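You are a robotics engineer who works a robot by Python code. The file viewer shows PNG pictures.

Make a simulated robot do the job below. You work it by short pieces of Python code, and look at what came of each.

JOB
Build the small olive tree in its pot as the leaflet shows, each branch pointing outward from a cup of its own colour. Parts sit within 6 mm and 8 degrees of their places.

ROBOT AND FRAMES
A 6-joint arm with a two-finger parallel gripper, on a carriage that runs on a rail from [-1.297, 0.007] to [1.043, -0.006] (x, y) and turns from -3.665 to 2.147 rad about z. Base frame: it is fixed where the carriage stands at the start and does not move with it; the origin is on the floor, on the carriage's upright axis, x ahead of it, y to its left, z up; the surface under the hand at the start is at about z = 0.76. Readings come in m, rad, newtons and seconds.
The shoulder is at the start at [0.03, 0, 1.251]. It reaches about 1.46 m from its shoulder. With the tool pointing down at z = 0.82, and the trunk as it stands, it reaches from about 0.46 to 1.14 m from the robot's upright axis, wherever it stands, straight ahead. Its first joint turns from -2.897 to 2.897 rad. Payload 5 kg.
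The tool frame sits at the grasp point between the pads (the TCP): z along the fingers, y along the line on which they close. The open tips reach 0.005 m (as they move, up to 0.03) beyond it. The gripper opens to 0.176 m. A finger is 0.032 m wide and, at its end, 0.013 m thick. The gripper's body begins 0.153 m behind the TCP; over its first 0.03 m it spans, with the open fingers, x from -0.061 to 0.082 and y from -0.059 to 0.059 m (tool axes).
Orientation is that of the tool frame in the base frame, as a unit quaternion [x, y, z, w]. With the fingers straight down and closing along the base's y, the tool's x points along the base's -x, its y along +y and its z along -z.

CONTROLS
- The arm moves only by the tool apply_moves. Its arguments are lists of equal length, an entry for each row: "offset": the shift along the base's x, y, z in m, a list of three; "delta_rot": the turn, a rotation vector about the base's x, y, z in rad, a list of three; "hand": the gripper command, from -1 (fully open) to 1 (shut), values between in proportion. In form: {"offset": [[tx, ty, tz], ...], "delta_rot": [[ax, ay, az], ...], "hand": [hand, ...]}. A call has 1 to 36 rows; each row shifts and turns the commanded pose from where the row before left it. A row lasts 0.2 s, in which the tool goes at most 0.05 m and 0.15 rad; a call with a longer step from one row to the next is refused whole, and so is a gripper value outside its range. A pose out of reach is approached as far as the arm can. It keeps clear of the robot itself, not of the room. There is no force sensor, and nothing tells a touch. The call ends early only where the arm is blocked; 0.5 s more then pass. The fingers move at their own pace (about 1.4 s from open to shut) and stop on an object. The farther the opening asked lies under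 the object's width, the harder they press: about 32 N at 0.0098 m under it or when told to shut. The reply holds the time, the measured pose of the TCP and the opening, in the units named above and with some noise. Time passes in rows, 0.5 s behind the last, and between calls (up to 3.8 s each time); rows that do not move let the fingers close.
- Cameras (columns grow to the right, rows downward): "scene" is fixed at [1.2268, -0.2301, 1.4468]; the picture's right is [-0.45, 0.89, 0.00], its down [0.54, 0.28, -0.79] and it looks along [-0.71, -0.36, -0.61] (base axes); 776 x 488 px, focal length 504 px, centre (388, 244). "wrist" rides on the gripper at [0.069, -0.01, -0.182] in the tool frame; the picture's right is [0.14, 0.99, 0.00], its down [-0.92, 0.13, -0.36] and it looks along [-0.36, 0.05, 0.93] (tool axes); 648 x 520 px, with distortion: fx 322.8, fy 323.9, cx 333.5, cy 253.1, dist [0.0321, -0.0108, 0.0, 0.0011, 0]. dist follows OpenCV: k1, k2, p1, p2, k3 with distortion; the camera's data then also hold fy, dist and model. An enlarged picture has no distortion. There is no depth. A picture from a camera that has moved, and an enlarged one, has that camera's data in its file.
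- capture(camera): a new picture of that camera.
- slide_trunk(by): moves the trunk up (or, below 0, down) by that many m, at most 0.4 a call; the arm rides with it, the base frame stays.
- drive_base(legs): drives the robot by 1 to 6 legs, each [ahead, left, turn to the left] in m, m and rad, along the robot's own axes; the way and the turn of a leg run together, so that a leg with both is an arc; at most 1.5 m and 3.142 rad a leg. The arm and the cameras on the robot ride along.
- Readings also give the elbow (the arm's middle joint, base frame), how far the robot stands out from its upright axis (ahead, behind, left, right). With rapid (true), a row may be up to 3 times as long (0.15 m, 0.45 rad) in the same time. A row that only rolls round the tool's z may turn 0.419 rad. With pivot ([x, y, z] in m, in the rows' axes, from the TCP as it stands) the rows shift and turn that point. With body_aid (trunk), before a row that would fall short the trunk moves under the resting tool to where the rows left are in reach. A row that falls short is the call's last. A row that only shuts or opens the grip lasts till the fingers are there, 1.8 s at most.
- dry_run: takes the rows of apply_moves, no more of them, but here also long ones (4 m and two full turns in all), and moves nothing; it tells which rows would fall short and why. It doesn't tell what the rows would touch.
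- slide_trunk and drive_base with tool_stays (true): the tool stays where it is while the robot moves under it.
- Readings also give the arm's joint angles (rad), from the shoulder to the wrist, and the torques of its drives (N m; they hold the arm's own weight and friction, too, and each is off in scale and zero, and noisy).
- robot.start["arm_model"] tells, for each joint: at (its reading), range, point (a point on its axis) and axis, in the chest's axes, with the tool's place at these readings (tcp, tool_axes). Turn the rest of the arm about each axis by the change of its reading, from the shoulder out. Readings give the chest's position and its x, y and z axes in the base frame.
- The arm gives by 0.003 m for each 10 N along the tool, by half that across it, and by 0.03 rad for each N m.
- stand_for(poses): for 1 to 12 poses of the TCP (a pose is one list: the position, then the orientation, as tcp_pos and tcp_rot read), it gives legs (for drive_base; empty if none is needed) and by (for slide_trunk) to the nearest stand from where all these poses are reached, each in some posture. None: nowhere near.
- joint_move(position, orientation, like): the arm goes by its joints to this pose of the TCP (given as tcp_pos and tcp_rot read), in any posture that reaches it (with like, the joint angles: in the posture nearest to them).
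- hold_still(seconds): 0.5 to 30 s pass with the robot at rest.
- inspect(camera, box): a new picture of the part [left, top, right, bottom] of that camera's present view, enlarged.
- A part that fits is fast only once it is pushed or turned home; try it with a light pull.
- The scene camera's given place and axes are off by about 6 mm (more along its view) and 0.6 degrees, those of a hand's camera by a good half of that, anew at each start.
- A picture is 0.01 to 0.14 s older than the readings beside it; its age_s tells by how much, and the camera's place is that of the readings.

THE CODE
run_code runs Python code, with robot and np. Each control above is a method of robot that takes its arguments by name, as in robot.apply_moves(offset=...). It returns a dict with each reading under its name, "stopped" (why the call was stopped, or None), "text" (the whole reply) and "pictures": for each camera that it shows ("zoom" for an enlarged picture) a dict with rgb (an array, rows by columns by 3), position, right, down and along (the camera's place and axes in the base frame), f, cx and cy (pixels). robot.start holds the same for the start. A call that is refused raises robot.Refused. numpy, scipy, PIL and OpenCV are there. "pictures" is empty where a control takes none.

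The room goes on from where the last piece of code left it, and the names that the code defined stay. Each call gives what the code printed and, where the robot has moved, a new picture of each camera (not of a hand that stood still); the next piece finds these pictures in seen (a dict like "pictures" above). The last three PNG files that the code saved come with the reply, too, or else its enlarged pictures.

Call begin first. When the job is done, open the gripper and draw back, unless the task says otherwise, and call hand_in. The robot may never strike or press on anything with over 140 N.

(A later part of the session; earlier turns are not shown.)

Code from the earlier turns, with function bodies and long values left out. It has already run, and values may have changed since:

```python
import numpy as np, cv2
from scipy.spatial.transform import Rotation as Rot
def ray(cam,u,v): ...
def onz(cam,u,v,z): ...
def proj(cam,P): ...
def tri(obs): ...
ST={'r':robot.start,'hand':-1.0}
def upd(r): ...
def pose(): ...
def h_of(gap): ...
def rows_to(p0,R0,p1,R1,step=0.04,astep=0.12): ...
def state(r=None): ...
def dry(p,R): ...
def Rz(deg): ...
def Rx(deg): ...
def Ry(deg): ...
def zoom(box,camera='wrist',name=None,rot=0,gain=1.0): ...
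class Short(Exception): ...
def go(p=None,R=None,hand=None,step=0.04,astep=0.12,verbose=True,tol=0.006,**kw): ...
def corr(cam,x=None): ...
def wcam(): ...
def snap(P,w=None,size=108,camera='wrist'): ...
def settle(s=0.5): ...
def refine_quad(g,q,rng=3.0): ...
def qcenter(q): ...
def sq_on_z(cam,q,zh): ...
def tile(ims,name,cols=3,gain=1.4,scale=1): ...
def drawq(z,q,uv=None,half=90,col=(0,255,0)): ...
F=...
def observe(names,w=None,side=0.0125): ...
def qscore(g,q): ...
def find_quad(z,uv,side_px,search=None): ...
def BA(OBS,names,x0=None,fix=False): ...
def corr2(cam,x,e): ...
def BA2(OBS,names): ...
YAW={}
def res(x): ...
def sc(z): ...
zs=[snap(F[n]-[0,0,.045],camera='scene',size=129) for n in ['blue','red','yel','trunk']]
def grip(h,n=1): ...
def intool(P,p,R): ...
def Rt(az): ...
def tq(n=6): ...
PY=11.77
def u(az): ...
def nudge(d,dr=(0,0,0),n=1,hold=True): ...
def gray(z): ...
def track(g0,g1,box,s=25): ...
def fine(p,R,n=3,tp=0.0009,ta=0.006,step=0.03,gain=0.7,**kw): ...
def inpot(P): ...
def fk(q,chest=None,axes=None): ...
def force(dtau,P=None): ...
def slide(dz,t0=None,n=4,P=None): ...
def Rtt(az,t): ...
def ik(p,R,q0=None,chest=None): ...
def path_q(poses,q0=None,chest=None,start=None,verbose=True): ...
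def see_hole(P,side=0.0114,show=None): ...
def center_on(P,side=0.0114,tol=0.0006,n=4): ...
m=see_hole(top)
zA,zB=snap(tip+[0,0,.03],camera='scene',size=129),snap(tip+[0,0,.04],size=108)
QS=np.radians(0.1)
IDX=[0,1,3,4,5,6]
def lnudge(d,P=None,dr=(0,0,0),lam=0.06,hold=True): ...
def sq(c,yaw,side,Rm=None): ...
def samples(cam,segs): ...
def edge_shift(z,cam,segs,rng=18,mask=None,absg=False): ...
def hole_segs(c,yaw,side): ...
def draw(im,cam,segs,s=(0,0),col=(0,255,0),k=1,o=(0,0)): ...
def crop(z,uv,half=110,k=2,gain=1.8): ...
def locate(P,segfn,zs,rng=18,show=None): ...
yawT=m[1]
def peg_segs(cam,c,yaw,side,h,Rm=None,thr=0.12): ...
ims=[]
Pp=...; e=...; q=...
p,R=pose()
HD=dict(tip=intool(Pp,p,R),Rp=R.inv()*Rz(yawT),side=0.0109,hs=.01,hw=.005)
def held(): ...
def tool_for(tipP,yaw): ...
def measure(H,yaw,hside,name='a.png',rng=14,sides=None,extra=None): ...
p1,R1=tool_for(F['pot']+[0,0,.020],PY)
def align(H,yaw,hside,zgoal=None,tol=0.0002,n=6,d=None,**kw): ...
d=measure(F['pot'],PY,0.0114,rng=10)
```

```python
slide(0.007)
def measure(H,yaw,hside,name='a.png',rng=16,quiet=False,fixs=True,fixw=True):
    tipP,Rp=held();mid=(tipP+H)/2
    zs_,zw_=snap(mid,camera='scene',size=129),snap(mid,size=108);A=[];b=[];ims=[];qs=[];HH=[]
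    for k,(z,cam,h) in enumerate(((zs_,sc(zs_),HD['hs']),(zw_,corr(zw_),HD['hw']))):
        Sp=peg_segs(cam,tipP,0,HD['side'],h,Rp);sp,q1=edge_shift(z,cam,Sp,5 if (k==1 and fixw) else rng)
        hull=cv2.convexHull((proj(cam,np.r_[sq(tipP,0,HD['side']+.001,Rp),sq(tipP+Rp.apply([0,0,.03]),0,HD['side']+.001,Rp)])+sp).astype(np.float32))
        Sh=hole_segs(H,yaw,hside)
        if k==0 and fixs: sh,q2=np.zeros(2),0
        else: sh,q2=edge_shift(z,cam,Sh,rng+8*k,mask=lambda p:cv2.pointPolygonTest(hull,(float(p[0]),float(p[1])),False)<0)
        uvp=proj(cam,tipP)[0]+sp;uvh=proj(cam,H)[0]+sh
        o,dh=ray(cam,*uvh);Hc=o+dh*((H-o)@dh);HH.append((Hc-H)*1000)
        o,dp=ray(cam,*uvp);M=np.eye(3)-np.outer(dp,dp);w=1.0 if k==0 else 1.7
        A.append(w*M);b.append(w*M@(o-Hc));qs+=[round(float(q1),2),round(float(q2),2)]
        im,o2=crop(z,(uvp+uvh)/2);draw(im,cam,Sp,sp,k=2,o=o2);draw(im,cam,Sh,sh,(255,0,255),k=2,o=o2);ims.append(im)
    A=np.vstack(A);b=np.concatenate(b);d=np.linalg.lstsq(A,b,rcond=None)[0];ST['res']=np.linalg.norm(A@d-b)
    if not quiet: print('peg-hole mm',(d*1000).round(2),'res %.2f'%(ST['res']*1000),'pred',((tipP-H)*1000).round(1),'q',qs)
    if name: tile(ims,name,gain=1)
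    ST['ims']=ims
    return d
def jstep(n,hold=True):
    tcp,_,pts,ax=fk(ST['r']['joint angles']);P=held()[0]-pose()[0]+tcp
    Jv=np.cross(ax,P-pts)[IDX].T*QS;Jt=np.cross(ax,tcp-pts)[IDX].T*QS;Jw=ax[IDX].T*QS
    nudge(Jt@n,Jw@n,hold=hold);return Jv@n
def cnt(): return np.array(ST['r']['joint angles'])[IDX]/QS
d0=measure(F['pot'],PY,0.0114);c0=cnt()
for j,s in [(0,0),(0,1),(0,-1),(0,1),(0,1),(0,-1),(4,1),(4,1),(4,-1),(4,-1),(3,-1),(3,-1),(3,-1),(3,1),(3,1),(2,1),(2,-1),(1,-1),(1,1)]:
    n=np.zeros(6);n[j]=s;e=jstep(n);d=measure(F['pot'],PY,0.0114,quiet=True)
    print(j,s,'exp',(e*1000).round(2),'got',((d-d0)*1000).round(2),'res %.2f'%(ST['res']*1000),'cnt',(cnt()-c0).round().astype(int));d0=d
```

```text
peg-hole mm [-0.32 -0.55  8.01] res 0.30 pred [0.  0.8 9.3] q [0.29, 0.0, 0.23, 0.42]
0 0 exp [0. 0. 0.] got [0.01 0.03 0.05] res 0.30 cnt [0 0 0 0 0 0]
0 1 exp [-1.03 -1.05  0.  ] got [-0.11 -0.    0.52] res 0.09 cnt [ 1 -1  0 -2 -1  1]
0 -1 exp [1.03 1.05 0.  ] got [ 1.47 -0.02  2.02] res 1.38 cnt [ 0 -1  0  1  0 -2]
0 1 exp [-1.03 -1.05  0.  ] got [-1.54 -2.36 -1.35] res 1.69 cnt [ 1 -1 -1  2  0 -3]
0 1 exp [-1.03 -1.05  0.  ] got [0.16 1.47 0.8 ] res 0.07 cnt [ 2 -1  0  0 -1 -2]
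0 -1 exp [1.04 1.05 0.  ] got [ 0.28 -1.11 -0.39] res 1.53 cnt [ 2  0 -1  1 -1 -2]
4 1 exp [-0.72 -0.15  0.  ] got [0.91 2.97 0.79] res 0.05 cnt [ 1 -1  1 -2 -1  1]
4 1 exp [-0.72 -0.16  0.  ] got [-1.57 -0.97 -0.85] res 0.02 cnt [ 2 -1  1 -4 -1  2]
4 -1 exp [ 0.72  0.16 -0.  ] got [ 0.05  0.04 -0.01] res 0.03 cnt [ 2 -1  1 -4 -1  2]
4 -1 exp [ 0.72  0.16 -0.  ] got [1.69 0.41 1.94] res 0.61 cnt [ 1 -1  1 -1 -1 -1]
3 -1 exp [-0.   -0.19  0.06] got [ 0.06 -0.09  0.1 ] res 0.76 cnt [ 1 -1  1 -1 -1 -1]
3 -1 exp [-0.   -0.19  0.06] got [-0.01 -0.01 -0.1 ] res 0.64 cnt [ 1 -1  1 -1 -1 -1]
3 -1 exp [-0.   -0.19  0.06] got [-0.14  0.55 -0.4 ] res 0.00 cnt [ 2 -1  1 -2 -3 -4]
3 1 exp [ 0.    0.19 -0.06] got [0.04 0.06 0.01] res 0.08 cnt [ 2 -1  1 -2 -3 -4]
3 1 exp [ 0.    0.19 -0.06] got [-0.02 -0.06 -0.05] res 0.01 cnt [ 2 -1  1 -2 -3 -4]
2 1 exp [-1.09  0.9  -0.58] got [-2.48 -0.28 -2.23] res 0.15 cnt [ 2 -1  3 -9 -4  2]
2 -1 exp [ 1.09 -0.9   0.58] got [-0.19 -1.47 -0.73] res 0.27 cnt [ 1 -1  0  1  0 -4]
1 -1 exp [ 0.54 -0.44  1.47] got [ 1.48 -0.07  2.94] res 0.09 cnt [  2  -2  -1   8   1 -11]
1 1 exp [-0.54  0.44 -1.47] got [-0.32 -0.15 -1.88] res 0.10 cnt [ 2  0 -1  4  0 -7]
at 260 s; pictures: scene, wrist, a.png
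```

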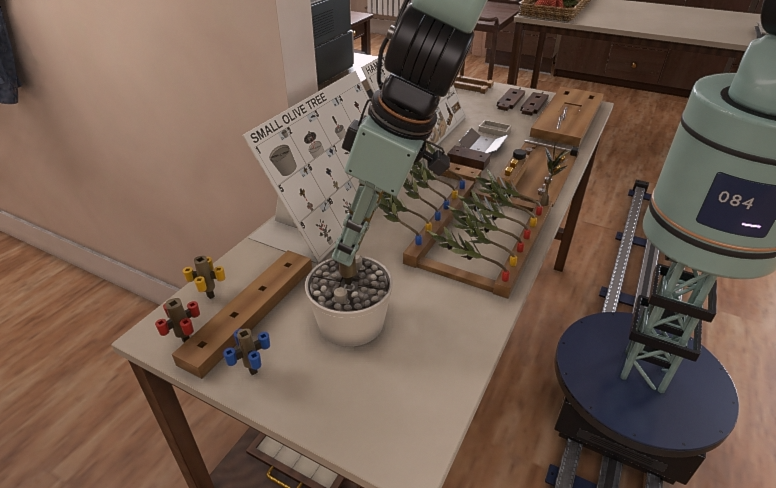

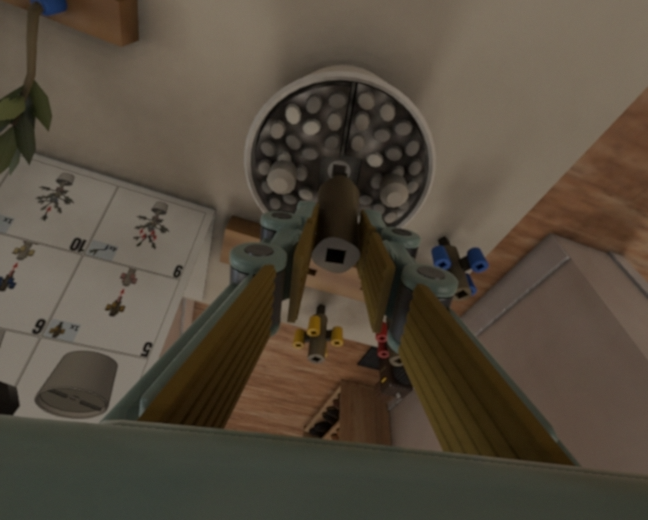

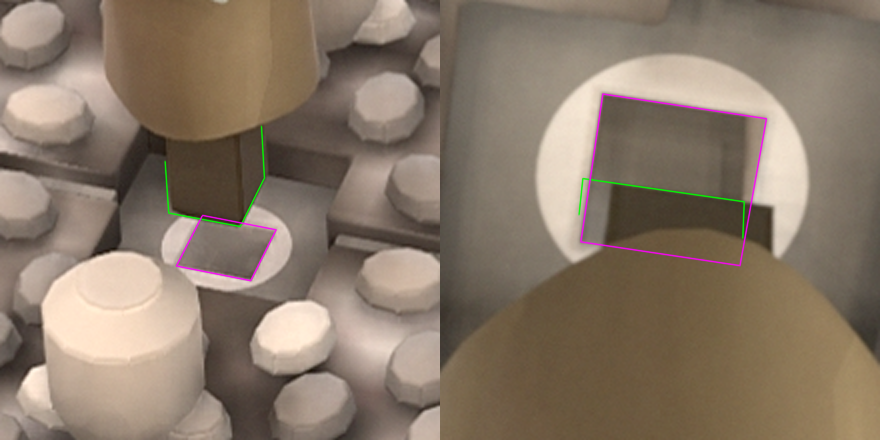

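```python
def camR(c): return Rot.from_matrix(np.array([c['right'],c['down'],c['along']]).T)
def set_held(P,Rp,cam):
    Rc=camR(cam);HD['tipc']=Rc.inv().apply(P-cam['position']);HD['Rpc']=Rc.inv()*Rp
def heldc(cam):
    Rc=camR(cam);return cam['position']+Rc.apply(HD['tipc']),Rc*HD['Rpc']
set_held(Pp,Rz(yawT),corr(zB))
def measure(H,yaw,hside,name='a.png',rng=16,quiet=False,fixs=True):
    tipP,Rp=held();mid=(tipP+H)/2
    zs_,zw_=snap(mid,camera='scene',size=129),snap(mid,size=108);A=[];b=[];ims=[];qs=[];HH=[]
    tipP,Rp=heldc(corr(zw_));tipS=tipP
    for k,(z,cam,h) in ((1,(zw_,corr(zw_),HD['hw'])),(0,(zs_,sc(zs_),HD['hs']))):
        tp=tipP if k==1 else tipS
        Sp=peg_segs(cam,tp,0,HD['side'],h,Rp);sp,q1=edge_shift(z,cam,Sp,3 if k==1 else 8)
        hull=cv2.convexHull((proj(cam,np.r_[sq(tp,0,HD['side']+.001,Rp),sq(tp+Rp.apply([0,0,.03]),0,HD['side']+.001,Rp)])+sp).astype(np.float32))
        Sh=hole_segs(H,yaw,hside)
        if k==0 and fixs: sh,q2=np.zeros(2),0
        else: sh,q2=edge_shift(z,cam,Sh,rng+8*k,mask=lambda p:cv2.pointPolygonTest(hull,(float(p[0]),float(p[1])),False)<0)
        uvp=proj(cam,tp)[0]+sp;uvh=proj(cam,H)[0]+sh
        o,dh=ray(cam,*uvh);Hc=o+dh*((H-o)@dh)
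        if k==1: tipS=tipP-(Hc-H)
        o,dp=ray(cam,*uvp);M=np.eye(3)-np.outer(dp,dp);w=1.0 if k==0 else 1.7
        A.append(w*M);b.append(w*M@(o-Hc));qs+=[round(float(q1),2),round(float(q2),2)]
        if k==1: ST['spw']=sp
        im,o2=crop(z,(uvp+uvh)/2);draw(im,cam,Sp,sp,k=2,o=o2);draw(im,cam,Sh,sh,(255,0,255),k=2,o=o2);ims.append(im)
    A=np.vstack(A);b=np.concatenate(b);d=np.linalg.lstsq(A,b,rcond=None)[0];ST['res']=np.linalg.norm(A@d-b)
    if not quiet: print('peg-hole mm',(d*1000).round(2),'res %.2f'%(ST['res']*1000),'wrist-only',((tipS-H)*1000).round(1),'q',qs,'spw',ST['spw'].round(1))
    if name: tile(ims,name,gain=1)
    ST['ims']=ims
    return d
d=measure(F['pot'],PY,0.0114)
for dz in(0.002,-0.002,-0.002,-0.002,0.002,0.002):
    slide(dz);print(dz,(cnt()-c0).round(),end=' ');d=measure(F['pot'],PY,0.0114)
```

```text
peg-hole mm [ 1.09 -0.37 10.92] res 0.07 wrist-only [ 1.5 -1.3  9.3] q [0.4, 0.4, 0.25, 0.0] spw [-0.6 -1.3]
0.002 [  2.  -2.  -1.   8.   1. -11.] peg-hole mm [ 1.07 -0.4  12.62] res 0.10 wrist-only [ 1.6 -1.5 10.7] q [0.41, 0.43, 0.25, 0.0] spw [-0.9 -1.6]
-0.002 [ 2. -1. -1.  4.  0. -7.] peg-hole mm [ 1.07 -0.47 10.91] res 0.03 wrist-only [ 1.4 -1.1 10. ] q [0.41, 0.41, 0.25, 0.0] spw [-0.9 -1.7]
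-0.002 [ 2.  1. -1. -1. -1. -2.] peg-hole mm [ 1.09 -0.5   8.81] res 0.06 wrist-only [ 1.4 -1.1  8. ] q [0.41, 0.35, 0.27, 0.0] spw [-0.7 -1.6]
-0.002 [ 2.  0. -1.  3.  0. -6.] peg-hole mm [ 1.06 -0.39  6.84] res 0.10 wrist-only [ 1.5 -1.5  5.1] q [0.4, 0.33, 0.32, 0.0] spw [-0.9 -1.5]
0.002 [  2.  -1.  -1.   7.   1. -10.] peg-hole mm [ 1.1  -0.48  8.52] res 0.03 wrist-only [ 1.6 -1.5  6.9] q [0.4, 0.38, 0.28, 0.0] spw [-0.9 -1.6]
0.002 [ 2.  0. -1.  5.  0. -9.] peg-hole mm [ 1.18 -0.66 10.62] res 0.05 wrist-only [ 1.5 -1.4  9.5] q [0.41, 0.41, 0.26, 0.0] spw [-0.7 -1.6]
at 266 s; pictures: scene, wrist, a.png
```

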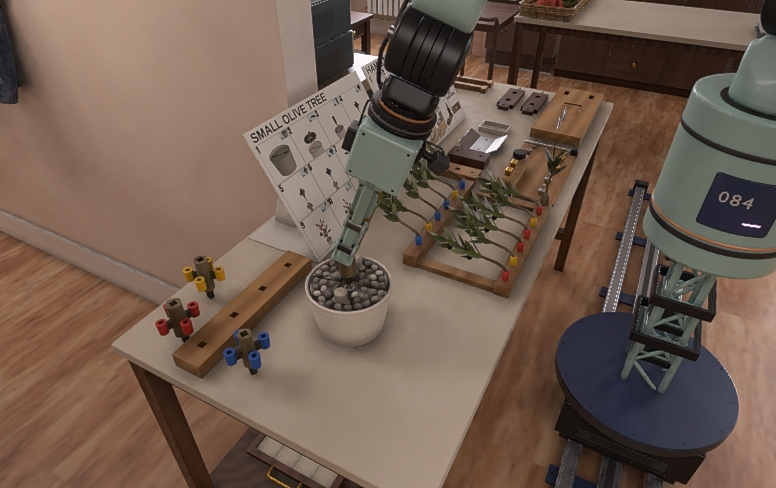

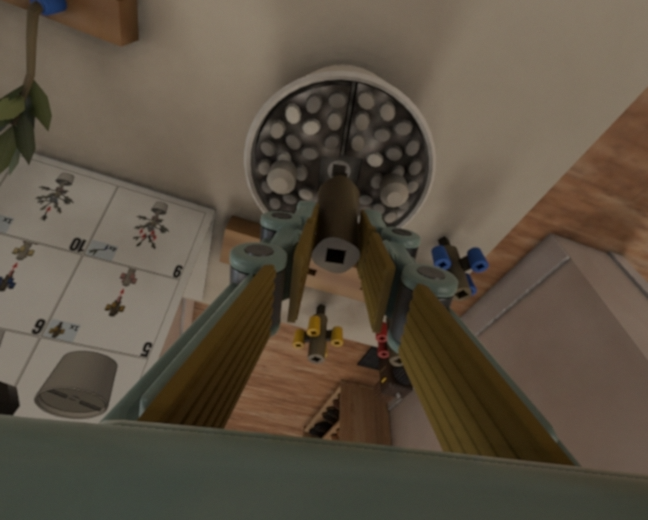

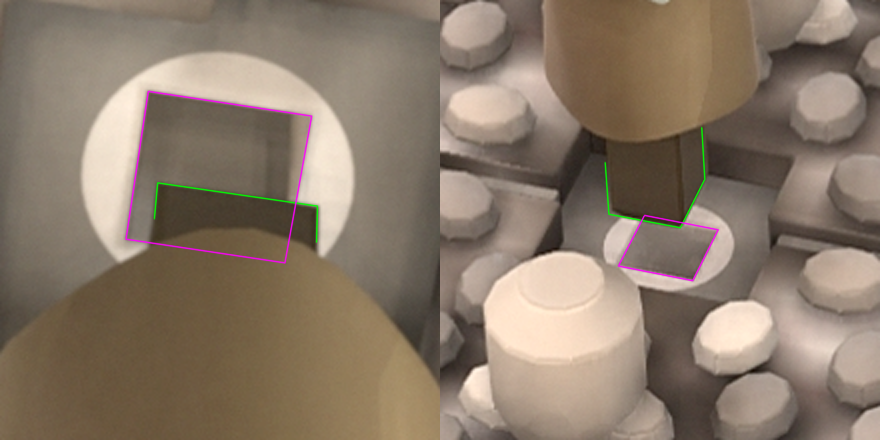

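```python
RNG=np.random.default_rng(0)
def align(H,yaw,hside,zgoal=0.009,tol=0.0003,n=30,meas=None,**kw):
    meas=meas or measure;log=[]
    for i in range(n+1):
        d=meas(H,yaw,hside,quiet=True,**kw);e=Rz(-yaw).apply(d);log.append('%.1f,%.1f,%.1f(%.1f)'%(*(d*1000),ST['res']*1000))
        good=ST['res']<0.0006
        if (np.abs(e[:2]).max()<tol*(1+i/n) and good) or i==n: break
        if np.linalg.norm(d[:2])>0.006: print('too far');break
        c=-0.55*d*np.array([1,1,0])+np.r_[RNG.normal(0,.00015,2),0]
        if abs(d[2]-zgoal)>0.002: c[2]=0.6*(zgoal-d[2])
        nudge(np.clip(c,-.003,.003))
    print(' | '.join(log));print('aligned after',i,(d*1000).round(2));return d
d=align(F['pot'],PY,0.0114)
t0=tq(6)
slide(-(d[2]-0.0015),t0)
for k in range(4):
    f=slide(-0.0015,t0)
    if f[2]>4: break
zA,zB=snap(F['pot']+[0,0,.02],camera='scene',size=129),snap(F['pot'],size=108)
tile([zA['rgb'],zB['rgb']],'b.png',cols=2,gain=1.8)
```

```text
1.2,-0.7,10.6(0.0) | 1.2,-0.7,10.6(0.0) | 0.8,0.2,10.5(0.0) | -0.6,0.5,10.9(0.0) | -0.6,0.5,10.9(0.0) | 0.8,-0.0,10.7(0.1) | -0.2,-0.4,10.7(0.1) | -0.2,-0.5,10.6(0.1) | -0.6,0.4,10.6(0.0) | -0.7,0.4,10.5(0.0) | -0.2,-0.6,10.3(0.1) | 0.8,-0.2,10.1(0.0) | -0.6,0.3,10.1(0.0) | -0.6,0.3,10.1(0.0) | -0.6,0.4,10.1(0.0) | 0.8,-0.2,10.8(0.1) | -0.2,-0.6,10.8(0.0) | -0.2,-0.6,10.8(0.0) | 0.3,0.7,10.7(0.0) | 0.7,-0.2,11.4(0.1) | 0.1,-0.1,9.7(0.1)
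aligned after 20 [ 0.11 -0.13  9.68]
dz -8.2 [ 0.6702 -0.5851  0.9425] F [ 0.1 -0.8 -0.4]
dz -1.5 [ 0.6713 -0.5841  0.9411] F [ 0.  -1.3 -0.6]
dz -1.5 [ 0.6708 -0.5846  0.9411] F [-0.  -0.1 -0. ]
dz -1.5 [ 0.6705 -0.5849  0.9376] F [-0.1 -0.1 -0.1]
dz -1.5 [ 0.671  -0.5852  0.9365] F [ 0.  -0.5 -1.8]
at 302 s; pictures: scene, wrist, a.png, b.png
```

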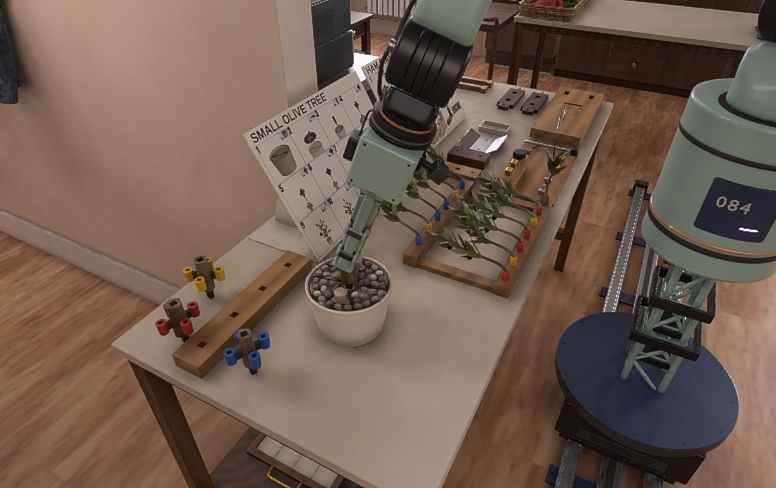

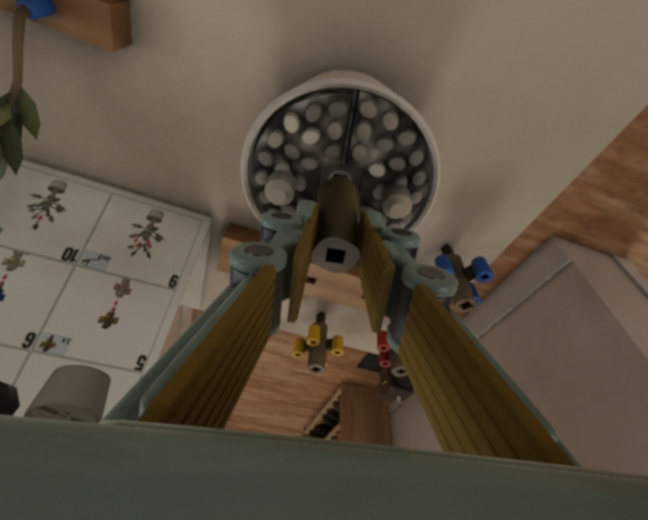

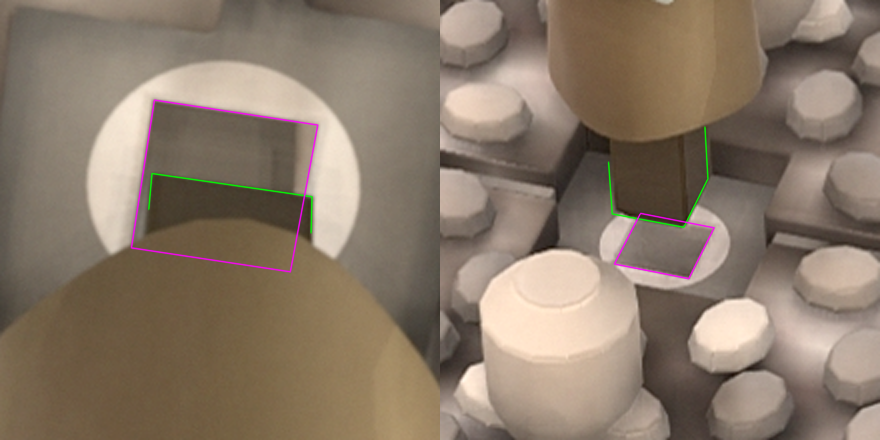

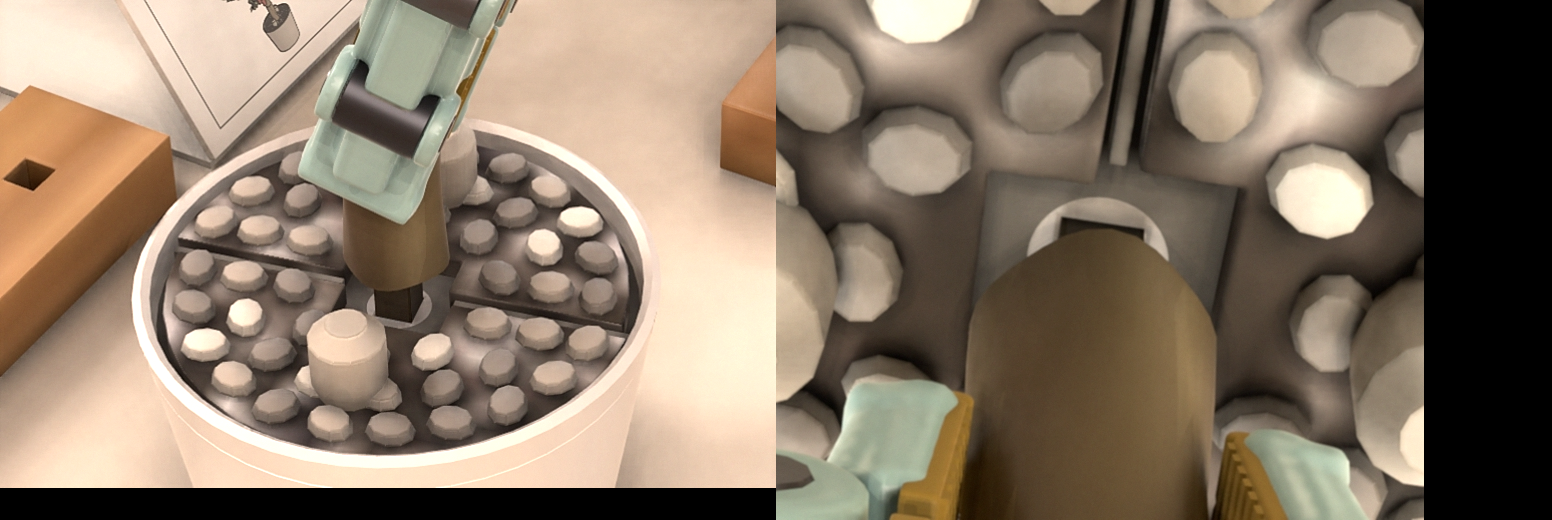

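```python
dep=0.0045
for k in range(14):
    dz=0.003 if dep<0.018 else 0.0015
    f=slide(-dz,t0);dep+=dz;print('   depth %.1f'%(dep*1000))
    if f[2]>12 or np.linalg.norm(f[:2])>10: break
zA,zB=snap(F['pot']+[0,0,.02],camera='scene',size=129),snap(F['pot'],size=108)
tile([zA['rgb'],zB['rgb']],'b.png',cols=2,gain=1.8)
```

```text
dz -3.0 [ 0.6707 -0.5856  0.9332] F [ 0.1 -0.3  0.5]
   depth 7.5
dz -3.0 [ 0.6693 -0.5847  0.9311] F [ 0.  -1.  -0.8]
   depth 10.5
dz -3.0 [ 0.6704 -0.5856  0.9272] F [-0.1  0.6  0.1]
   depth 13.5
dz -3.0 [ 0.6696 -0.5847  0.9246] F [-0.2 -0.   0.5]
   depth 16.5
dz -3.0 [ 0.6708 -0.586   0.9211] F [ 0.5 -1.2 -0.8]
   depth 19.5
dz -1.5 [ 0.6707 -0.5849  0.9202] F [ 0.1 -0.8 -0.7]
   depth 21.0
dz -1.5 [ 0.6714 -0.5857  0.9194] F [ 0.  -0.4  0.3]
   depth 22.5
dz -1.5 [ 0.671  -0.5853  0.9177] F [-0.2  0.1 -1.3]
   depth 24.0
dz -1.5 [ 0.6712 -0.5852  0.9166] F [ 0.2 -0.   2.7]
   depth 25.5
dz -1.5 [ 0.6712 -0.5851  0.9165] F [ 0.1 -0.5  5. ]
   depth 27.0
dz -1.5 [ 0.6713 -0.5851  0.9165] F [ 0.  -1.5  8.7]
   depth 28.5
dz -1.5 [ 0.6714 -0.585   0.9164] F [-0.5 -2.2 10.7]
   depth 30.0
dz -1.5 [ 0.6714 -0.5849  0.9164] F [-0.7 -2.2 15.5]
   depth 31.5
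at 337 s; pictures: scene, wrist, b.png
```

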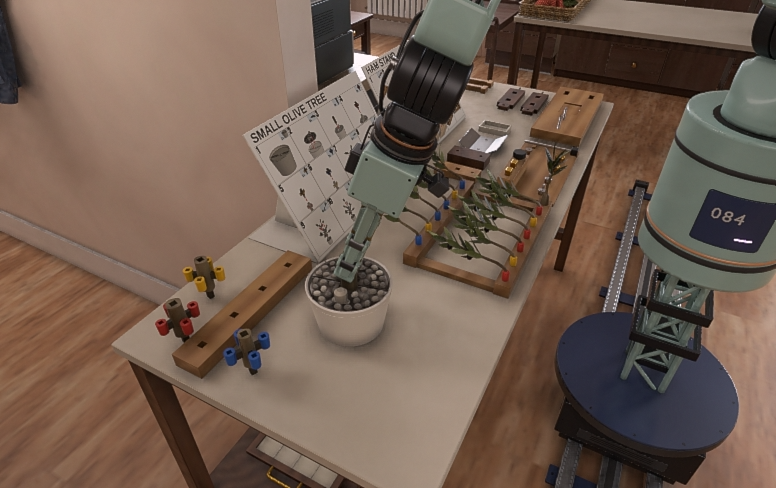

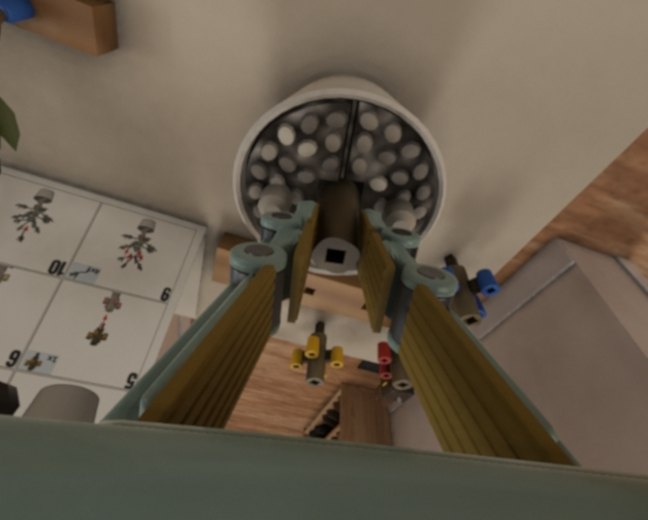

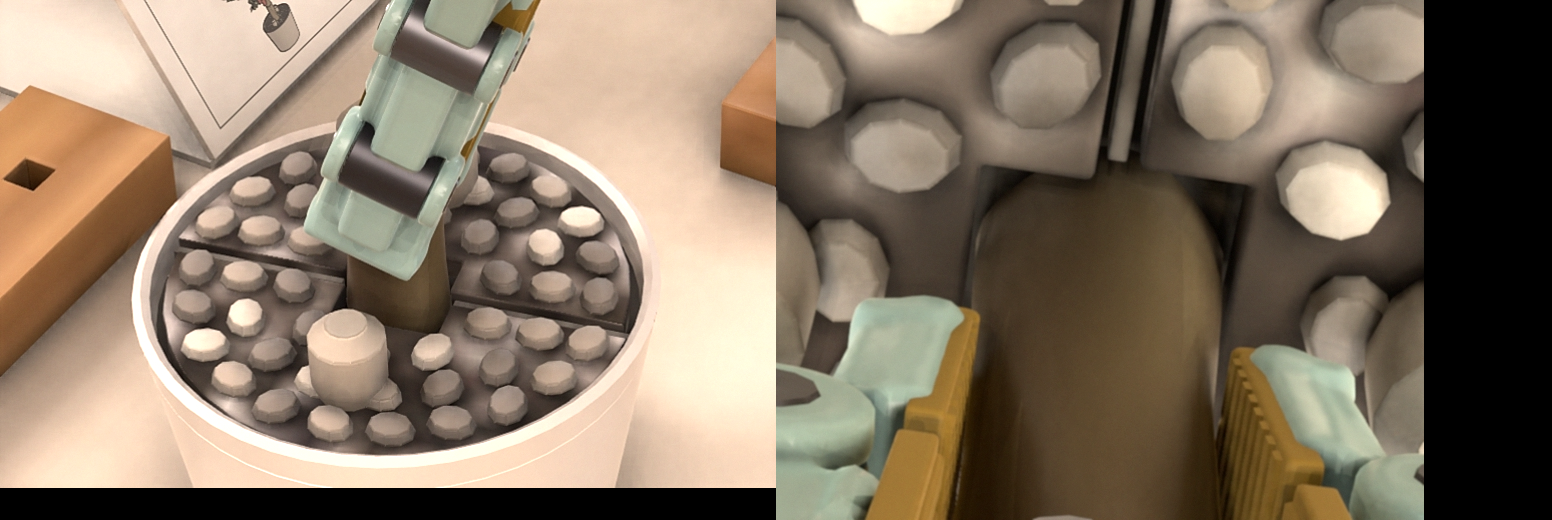

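```python
zs0=snap(F['pot']+[0,0,.02],camera='scene',size=129)
for dz in(0.005,0.002,0.0015,0.0015,0.0015):
    f=slide(dz,t0)
    z_=snap(F['pot']+[0,0,.02],camera='scene',size=129)
    print('  pot',track(gray(zs0),gray(z_),(480,380,680,460)).round(1),'finger',track(gray(zs0),gray(z_),(330,130,440,230)).round(1))
    if f[2]<-3:break
```

```text
dz 5.0 [ 0.6714 -0.5849  0.9164] F [-0.5 -2.5  3.9]
  pot [-0.  0.] finger [-0.8 -0.2]
dz 2.0 [ 0.6714 -0.5851  0.9166] F [-0.5  0.3  0.6]
  pot [-0. -0.] finger [-1.2 -1.4]
dz 1.5 [ 0.6709 -0.585   0.917 ] F [ 0.1 -0.8  0.1]
  pot [-0. -0.] finger [-1.8 -4.6]
dz 1.5 [ 0.6707 -0.5851  0.9196] F [-0.2  0.   1.1]
  pot [-0.1 -0. ] finger [ -2.4 -10.3]
dz 1.5 [ 0.6695 -0.5846  0.9217] F [ 0.1 -0.1  0.5]
  pot [-0. -0.] finger [ -2.8 -15.3]
at 350 s; pictures: scene, wrist, 1036_zoom.png, 1042_zoom.png, 1048_zoom.png
```

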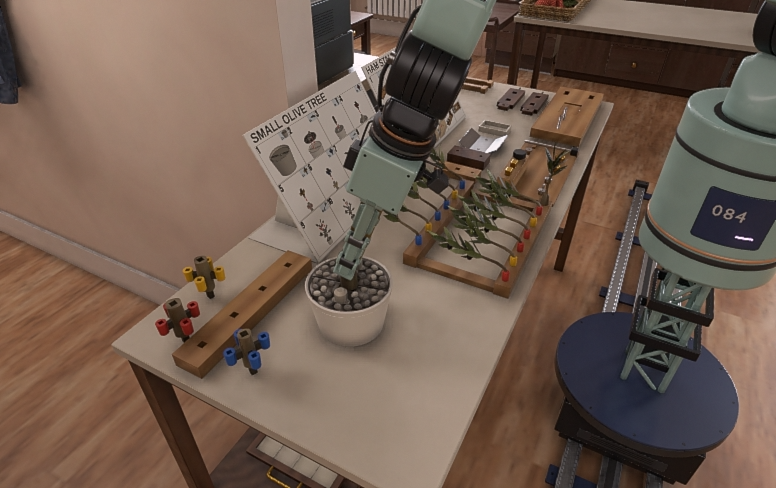

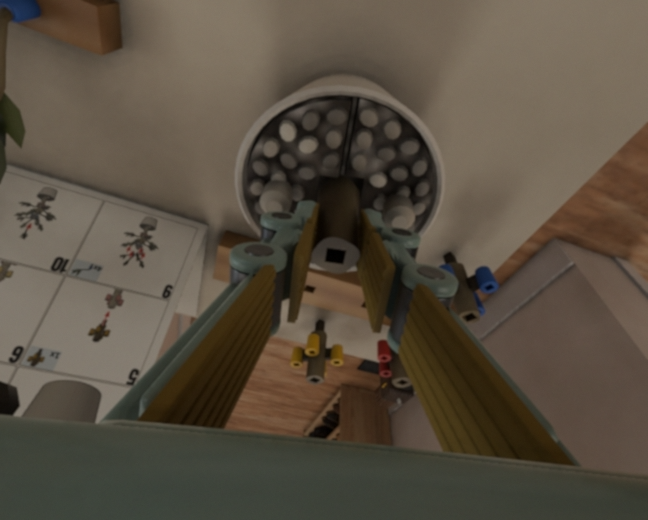

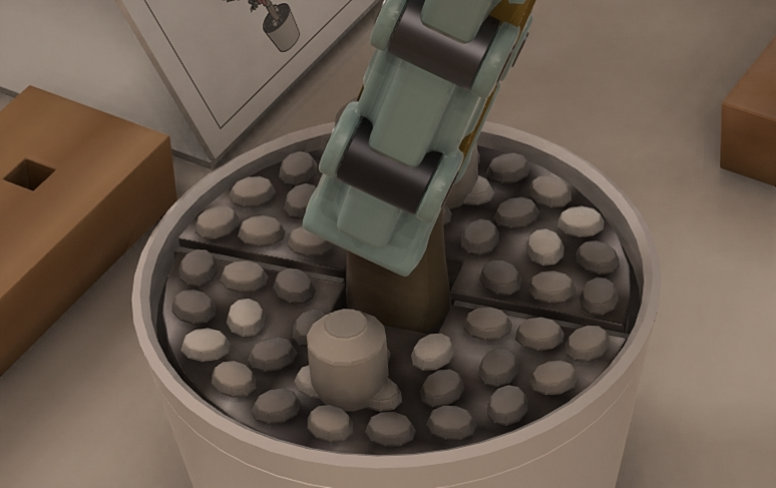

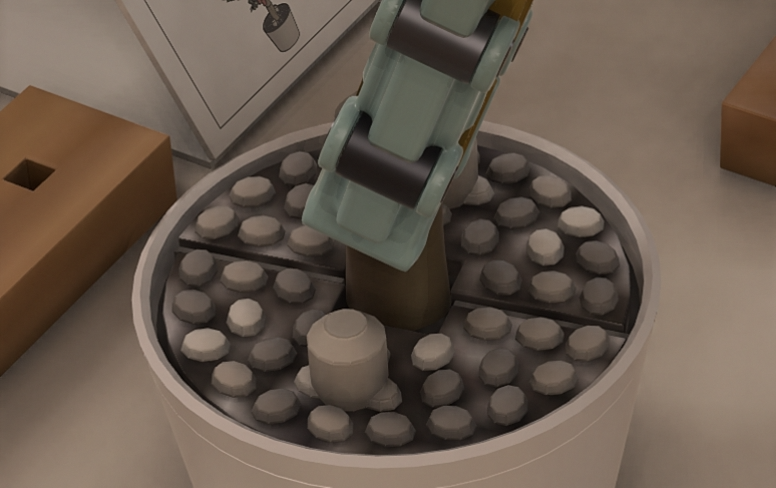

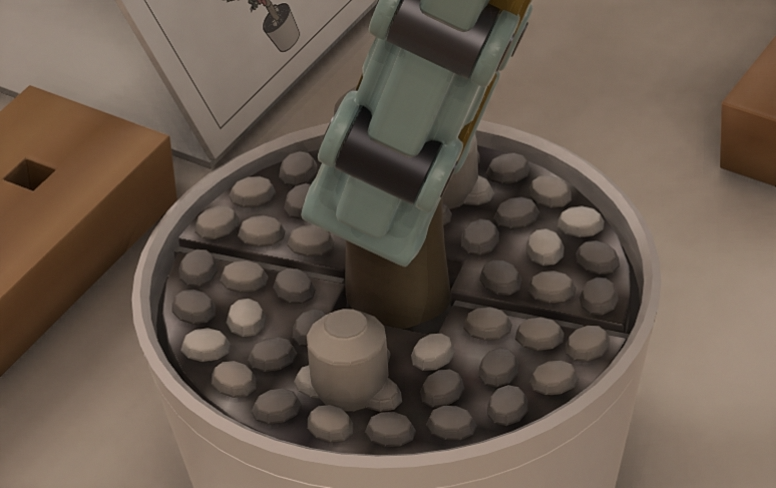

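```python
for dz in(-0.0115,-0.002,-0.002,-0.002,-0.002):
    f=slide(dz,t0)
    z_=snap(F['pot']+[0,0,.02],camera='scene',size=129)
    print('  pot',track(gray(zs0),gray(z_),(480,380,680,460)).round(1),'finger',track(gray(zs0),gray(z_),(330,130,440,230)).round(1))
    if f[2]>30:break
for dz in(0.012,0.003,0.002,0.002):
    f=slide(dz,t0)
    z_=snap(F['pot']+[0,0,.02],camera='scene',size=129)
    print('  pot',track(gray(zs0),gray(z_),(480,380,680,460)).round(1),'finger',track(gray(zs0),gray(z_),(330,130,440,230)).round(1))
    if f[2]<-3:break
tile([z_['rgb']],'a.png')
```

```text
dz -11.5 [ 0.6719 -0.5848  0.9154] F [-0.8 -2.2 12.9]
  pot [0. 0.] finger [-2.   0.8]
dz -2.0 [ 0.6719 -0.5846  0.9154] F [-1.6 -2.9 16.6]
  pot [0.1 0. ] finger [-1.3  0.9]
dz -2.0 [ 0.672  -0.5846  0.9153] F [-2.  -3.1 20.3]
  pot [0.1 0. ] finger [-1.2  1.3]
dz -2.0 [ 0.672  -0.5845  0.9152] F [-2.5 -4.1 23.4]
  pot [0.1 0.1] finger [-1.   1.9]
dz -2.0 [ 0.6704 -0.5855  0.9153] F [-2.3 -4.5 25.5]
  pot [0.2 0.1] finger [-0.8  5.1]
dz 12.0 [ 0.6703 -0.5855  0.9155] F [-0.5 -0.7  1.7]
  pot [0.1 0.1] finger [-1.1  3.9]
dz 3.0 [ 0.6698 -0.5851  0.9168] F [-0.2  0.5  0.1]
  pot [0.1 0.1] finger [-2.  -1.5]
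dz 2.0 [ 0.6706 -0.5861  0.9175] F [ 0.3  0.3 -0.8]
  pot [0.1 0.1] finger [-2.3 -7.1]
dz 2.0 [ 0.6713 -0.5852  0.921 ] F [ 0.1 -0.6 -0.7]
  pot [0.1 0.1] finger [ -2.8 -12.1]
at 374 s; pictures: scene, wrist, a.png
```

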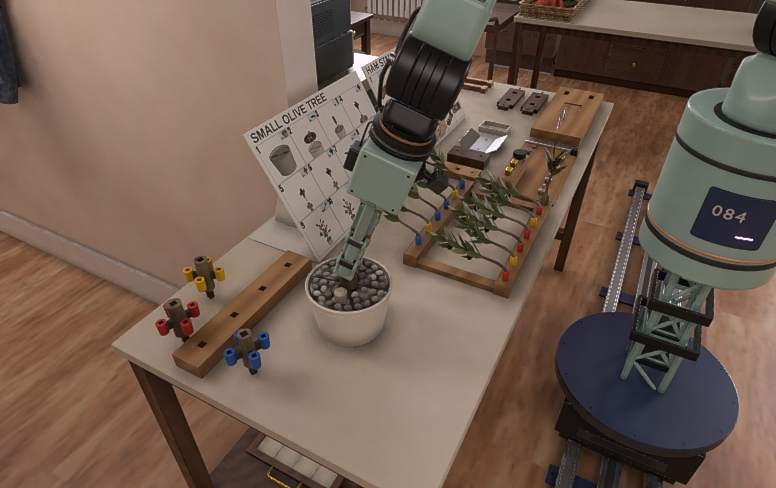

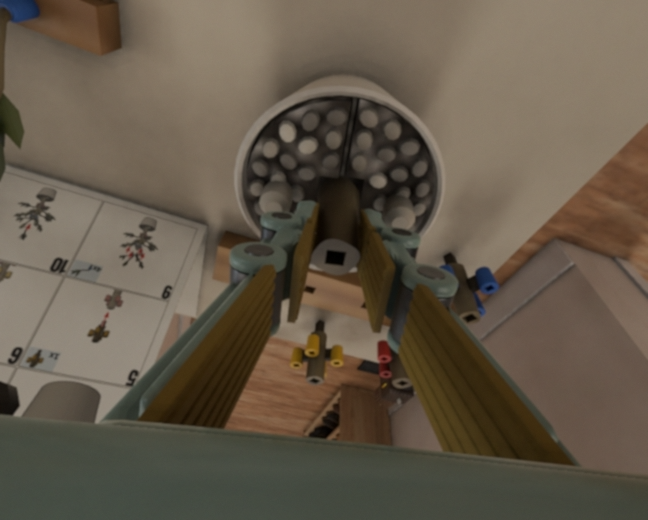

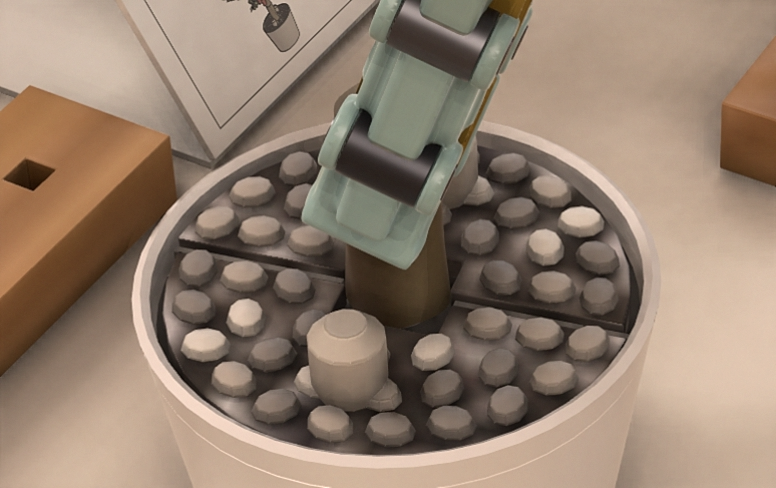

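```python
slide(-0.0075,t0)
grip(h_of(0.040));settle()
slide(0.06)
p,R=pose();go(p+[0,0,.02],R);settle()
Hs=F['pot']+[0,0,.072];ims=[]
def hole3d(P,side=0.0114,show=None):
    zw=snap(P);zs_=snap(P,camera='scene',size=129);obs=[];qs=[]
    for z,c in((zw,corr(zw)),(zs_,sc(zs_))):
        uv=proj(c,P)[0];sp=side*z['f']/((P-c['position'])@c['along'])
        q=find_quad(z,uv,sp*0.85,search=sp*0.8)
        if show is not None: show.append(drawq(z,q,uv))
        if q is None: print('no quad');return None
        obs.append((c,*qcenter(q)));qs.append((c,q))
    Q,e=tri(obs);a=[sq_on_z(c,q,Q[2]) for c,q in qs]
    print('hole',Q,'err %.2f'%(e[0]*1000),'yaw',[round(x[1],2) for x in a],'side',[round(x[2]*1000,2) for x in a])
    return Q,a[0][1],qs
h=hole3d(Hs,show=ims);tile(ims,'a.png')
for n,z in zip(['blue','red','yel'],zs[:3]):
    pass
cb=sc(zs[0]);print('blue cup tops, radius by height')
for zz in(.83,.835,.84): print(zz,[(onz(cb,a,b,zz)-F['blue'])[:2].round(4) for a,b in[(271,247),(421,267),(477,150)]])
cr=sc(zs[1])
for zz in(.83,.835,.84): print(zz,[(onz(cr,a-776,b,zz)-F['red'])[:2].round(4) for a,b in[(1056,249),(1205,245),(1247,142)]])
cy=sc(zs[2])
for zz in(.83,.835,.84): print(zz,[(onz(cy,a,b-488,zz)-F['yel'])[:2].round(4) for a,b in[(292,685),(361,745),(480,681)]])
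```

```text
dz -7.5 [ 0.671  -0.5858  0.9159] F [-0.3 -1.   1.4]
t 380.0 tcp [ 0.671  -0.5848  0.9914] q [ 0.618  0.767 -0.109  0.136] gap 0.0399 J [ 0.688  0.798  0.     1.885 -0.885  0.279  1.506] stop None
hole [ 0.672  -0.5905  0.9206] err 0.53 yaw [np.float64(11.88), np.float64(11.99)] side [np.float64(11.46), np.float64(11.42)]
blue cup tops, radius by height
0.83 [array([ 0.0241, -0.0154]), array([0.0111, 0.0236]), array([-0.0279,  0.0108])]
0.835 [array([ 0.0269, -0.0117]), array([0.0141, 0.0271]), array([-0.0246,  0.0143])]
0.84 [array([ 0.0298, -0.008 ]), array([0.017 , 0.0305]), array([-0.0213,  0.0179])]
0.83 [array([ 0.0261, -0.0111]), array([0.0057, 0.0244]), array([-0.0301,  0.0048])]
0.835 [array([ 0.0289, -0.0061]), array([0.0087, 0.0291]), array([-0.0268,  0.0096])]
0.84 [array([ 0.0317, -0.0012]), array([0.0117, 0.0337]), array([-0.0236,  0.0144])]
0.83 [array([ 0.0118, -0.0285]), array([0.023 , 0.0111]), array([-0.0171,  0.0222])]
0.835 [array([ 0.0156, -0.0231]), array([0.0267, 0.0162]), array([-0.0131,  0.0272])]
0.84 [array([ 0.0194, -0.0177]), array([0.0304, 0.0213]), array([-0.009 ,  0.0322])]
at 380 s; pictures: scene, wrist, a.png
```

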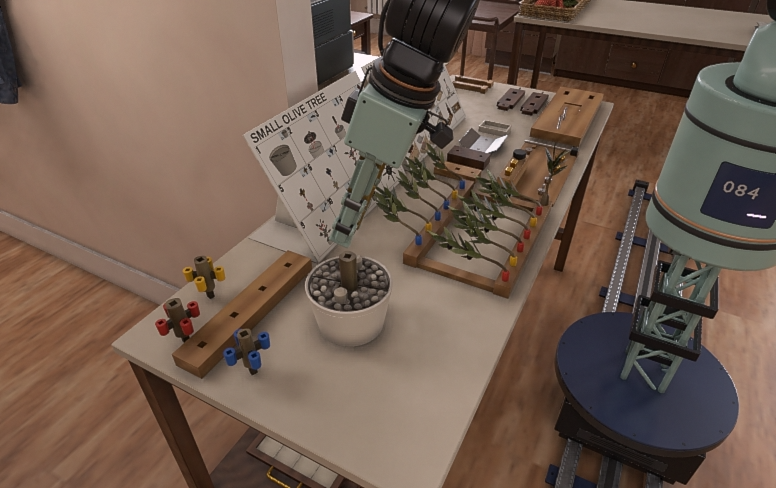

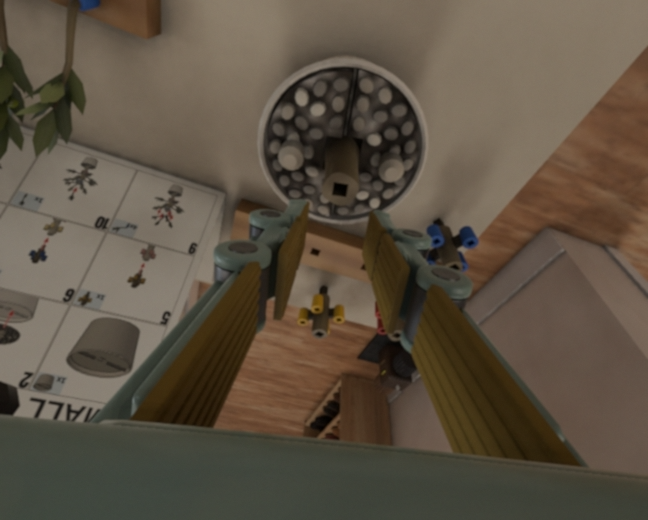

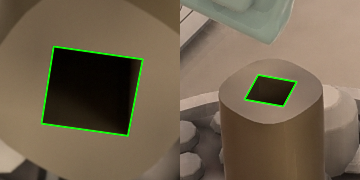

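```python
def on_axis(cam,uv,xy):
    o,dd=ray(cam,*uv);t=((np.array(xy)-o[:2])@dd[:2])/(dd[:2]@dd[:2]);return o+t*dd
c,q=h[2][1];print(on_axis(c,qcenter(q),F['pot'][:2]))
def hub_grasp(n,tilt=30):
    RG=Rtt(90+YAW[n],tilt);return F[n]-[0,0,.015]-RG.apply([.005,0,.028]),RG
for bx in(0.1,0.2,0.3):
    ch=np.array(ST['r']['chest position']);ch[0]=bx;ch[2]=1.25;print('base',bx)
    st=(np.array([.67,-.58,1.0]),Rtt(101.8,20));q0,e=ik(*st,chest=ch)
    L=[]
    for n,zt in(('red',.923),('yel',.995),('blue',1.067)):
        PG,RG=hub_grasp(n);L+=[(PG+[0,0,.2],RG),(PG,RG),(PG+[0,0,.2],RG),(np.r_[F['pot'][:2]+[-.003,.01],zt+.115],Rtt(101.8,30))]
    path_q(L,q0,ch,st)
```

```text
[ 0.6717 -0.5912  0.9205]
base 0.1
q [ 0.71  1.02  0.    1.07 -0.61  0.91  1.48] min|J6| 0.31 maxstep 0.12 ok
q [ 0.71  1.22  0.    1.07 -0.72  0.75  1.65] min|J6| 0.75 maxstep 0.03 ok
q [ 0.71  1.02  0.    1.07 -0.61  0.91  1.48] min|J6| 0.77 maxstep 0.03 ok
q [ 0.69  0.65  0.    2.09 -1.63  0.32  2.23] min|J6| 0.32 maxstep 0.19 ok
q [ 0.82  0.94  0.    1.25 -0.66  0.77  1.46] min|J6| 0.33 maxstep 0.17 ok
q [ 0.82  1.15  0.    1.26 -0.83  0.61  1.69] min|J6| 0.61 maxstep 0.03 ok
q [ 0.82  0.94  0.    1.25 -0.66  0.77  1.46] min|J6| 0.63 maxstep 0.03 ok
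q [ 0.69  0.55  0.    2.06 -1.25  0.33  1.84] min|J6| 0.33 maxstep 0.11 ok
q [ 0.58  0.93  0.    1.28 -0.64  0.97  1.85] min|J6| 0.41 maxstep 0.14 ok
q [ 0.58  1.14  0.    1.29 -0.76  0.81  2.02] min|J6| 0.81 maxstep 0.03 ok
q [ 0.58  0.93  0.    1.28 -0.64  0.97  1.85] min|J6| 0.83 maxstep 0.03 ok
q [ 0.69  0.46  0.    2.02 -0.94  0.4   1.5 ] min|J6| 0.40 maxstep 0.12 ok
base 0.2
q [ 0.78  0.91  0.    1.34 -0.69  0.75  1.55] min|J6| 0.21 maxstep 0.18 ok
q [ 0.78  1.12  0.    1.34 -0.89  0.6   1.79] min|J6| 0.60 maxstep 0.04 ok
q [ 0.78  0.91  0.    1.34 -0.69  0.75  1.55] min|J6| 0.62 maxstep 0.04 ok
q [ 0.8   0.59  0.    2.25 -2.09  0.31  2.61] min|J6| 0.31 maxstep 0.21 ok
q [ 0.9   0.85  0.    1.46 -0.75  0.64  1.51] min|J6| 0.30 maxstep 0.20 ok
q [ 0.9   1.07  0.    1.47 -1.03  0.49  1.84] min|J6| 0.49 maxstep 0.05 ok
q [ 0.9   0.85  0.    1.46 -0.75  0.64  1.51] min|J6| 0.51 maxstep 0.05 ok
q [ 0.8   0.48  0.    2.22 -1.62  0.27  2.13] min|J6| 0.27 maxstep 0.13 ok
q [ 0.64  0.82  0.    1.54 -0.73  0.83  1.92] min|J6| 0.33 maxstep 0.22 ok
q [ 0.64  1.05  0.    1.55 -0.92  0.67  2.17] min|J6| 0.67 maxstep 0.04 ok
q [ 0.64  0.82  0.    1.54 -0.73  0.83  1.92] min|J6| 0.69 maxstep 0.04 ok
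q [ 0.8   0.38  0.    2.17 -1.12  0.3   1.6 ] min|J6| 0.30 maxstep 0.10 ok
base 0.3
q [ 0.86  0.82  0.    1.55 -0.79  0.62  1.6 ] min|J6| 0.16 maxstep 0.31 ok
q [ 0.86  1.05  0.    1.55 -1.1   0.48  1.97] min|J6| 0.48 maxstep 0.05 ok
q [ 0.86  0.82  0.    1.55 -0.79  0.62  1.6 ] min|J6| 0.50 maxstep 0.05 ok
q [ 0.94  0.55  0.    2.39 -2.5   0.35  2.9 ] min|J6| 0.30 maxstep 0.22 ok
q [ 0.99  0.78  0.    1.63 -0.85  0.52  1.56] min|J6| 0.28 maxstep 0.22 ok
q [ 0.99  1.02  0.    1.64 -1.28  0.4   2.03] min|J6| 0.40 maxstep 0.07 ok
q [ 0.99  0.78  0.    1.63 -0.85  0.52  1.56] min|J6| 0.41 maxstep 0.07 ok
q [ 0.94  0.43  0.    2.36 -2.11  0.24  2.49] min|J6| 0.24 maxstep 0.17 ok
q [ 0.72  0.73  0.    1.75 -0.84  0.71  1.99] min|J6| 0.28 maxstep 0.31 ok
q [ 0.72  0.98  0.    1.76 -1.14  0.56  2.35] min|J6| 0.56 maxstep 0.05 ok
q [ 0.72  0.73  0.    1.75 -0.84  0.71  1.99] min|J6| 0.58 maxstep 0.05 ok
q [ 0.94  0.31  0.    2.3  -1.38  0.21  1.75] min|J6| 0.21 maxstep 0.09 ok
at 380 s; pictures: none, as the robot has not moved
```

```python
H1=np.r_[F['pot'][:2],0.9207]
print(ST['r']['chest position'],ST['r']['trunk travel left (down, up)'])
p,R=pose();go(p+[0,0,.05],R,hand=h_of(0.05))
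upd(robot.drive_base(legs=[[0.08,0,0]]));settle();state()
def approach_hub(n):
    PG,RG=hub_grasp(n)
    p,R=pose();go(np.r_[PG[:2],max(p[2],PG[2]+.15)],RG,hand=h_of(0.05),step=0.03)
    fine(PG+[0,0,.04],RG,n=1)
    m=see_hole(F[n]);print(m,F[n]);assert np.linalg.norm(m[0]-F[n])<0.003
    fine(PG+[0,0,.012],RG,step=0.01,n=2)
    t=center_on(F[n],n=8,tol=0.0005)
    m=see_hole(F[n]);p,R=pose();print('z to go',p[2]-PG[2])
    zA,zB=snap(F[n]-[0,0,.02],camera='scene',size=129),snap(F[n]-[0,0,.03],size=170)
    tile([zA['rgb'],zB['rgb']],'a.png',cols=2)
    return PG,RG
def center_on(P,side=0.0114,tol=0.0006,n=4):
    for i in range(n+1):
        z=snap(P);cz=corr(z);uv=proj(cz,P)[0];sp=side*z['f']/((P-cz['position'])@cz['along'])
        q=find_quad(z,uv,sp*0.9);m=sq_on_z(cz,q,P[2]);p,R=toolc(cz);t=intool(m[0],p,R);print('in tool',(t*1000).round(1),'yaw %.1f'%m[1])
        if abs(t[1]+0.0004)<tol or i==n: break
        nudge(R.apply([0,(t[1]+0.0004)*0.55,0]))
    return t
# camera mount in the tool frame, averaged over the calibration of this session
Ls=[]
for i in range(6):
    settle();c=corr(wcam());p,R=pose();Ls.append(np.r_[intool(c['position'],p,R),(R.inv()*camR(c)).as_rotvec()])
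Ls=np.array(Ls);print(Ls)
```

```text
[0.0403, -0.001, 1.2856] [-0.252, 0.098]
t 381.5 tcp [ 0.6708 -0.5852  1.0424] q [ 0.618  0.766 -0.11   0.135] gap 0.0495 J [ 0.688  0.733  0.     1.876 -0.719  0.33   1.332] stop None
t 383.4 tcp [ 0.75   -0.5858  1.0421] q [ 0.618  0.766 -0.11   0.135] gap 0.0495 J [ 0.688  0.733  0.     1.876 -0.719  0.33   1.332] stop None
[[ 0.0655 -0.0107 -0.1805 -0.3151 -0.268   1.4154]
 [ 0.0655 -0.0107 -0.1805 -0.3151 -0.2679  1.4153]
 [ 0.0655 -0.0107 -0.1805 -0.3151 -0.268   1.4154]
 [ 0.0655 -0.0107 -0.1805 -0.3151 -0.2679  1.4153]
 [ 0.0655 -0.0107 -0.1805 -0.3151 -0.2679  1.4153]
 [ 0.0655 -0.0107 -0.1805 -0.3151 -0.268   1.4154]]
at 387 s; pictures: scene, wrist
```

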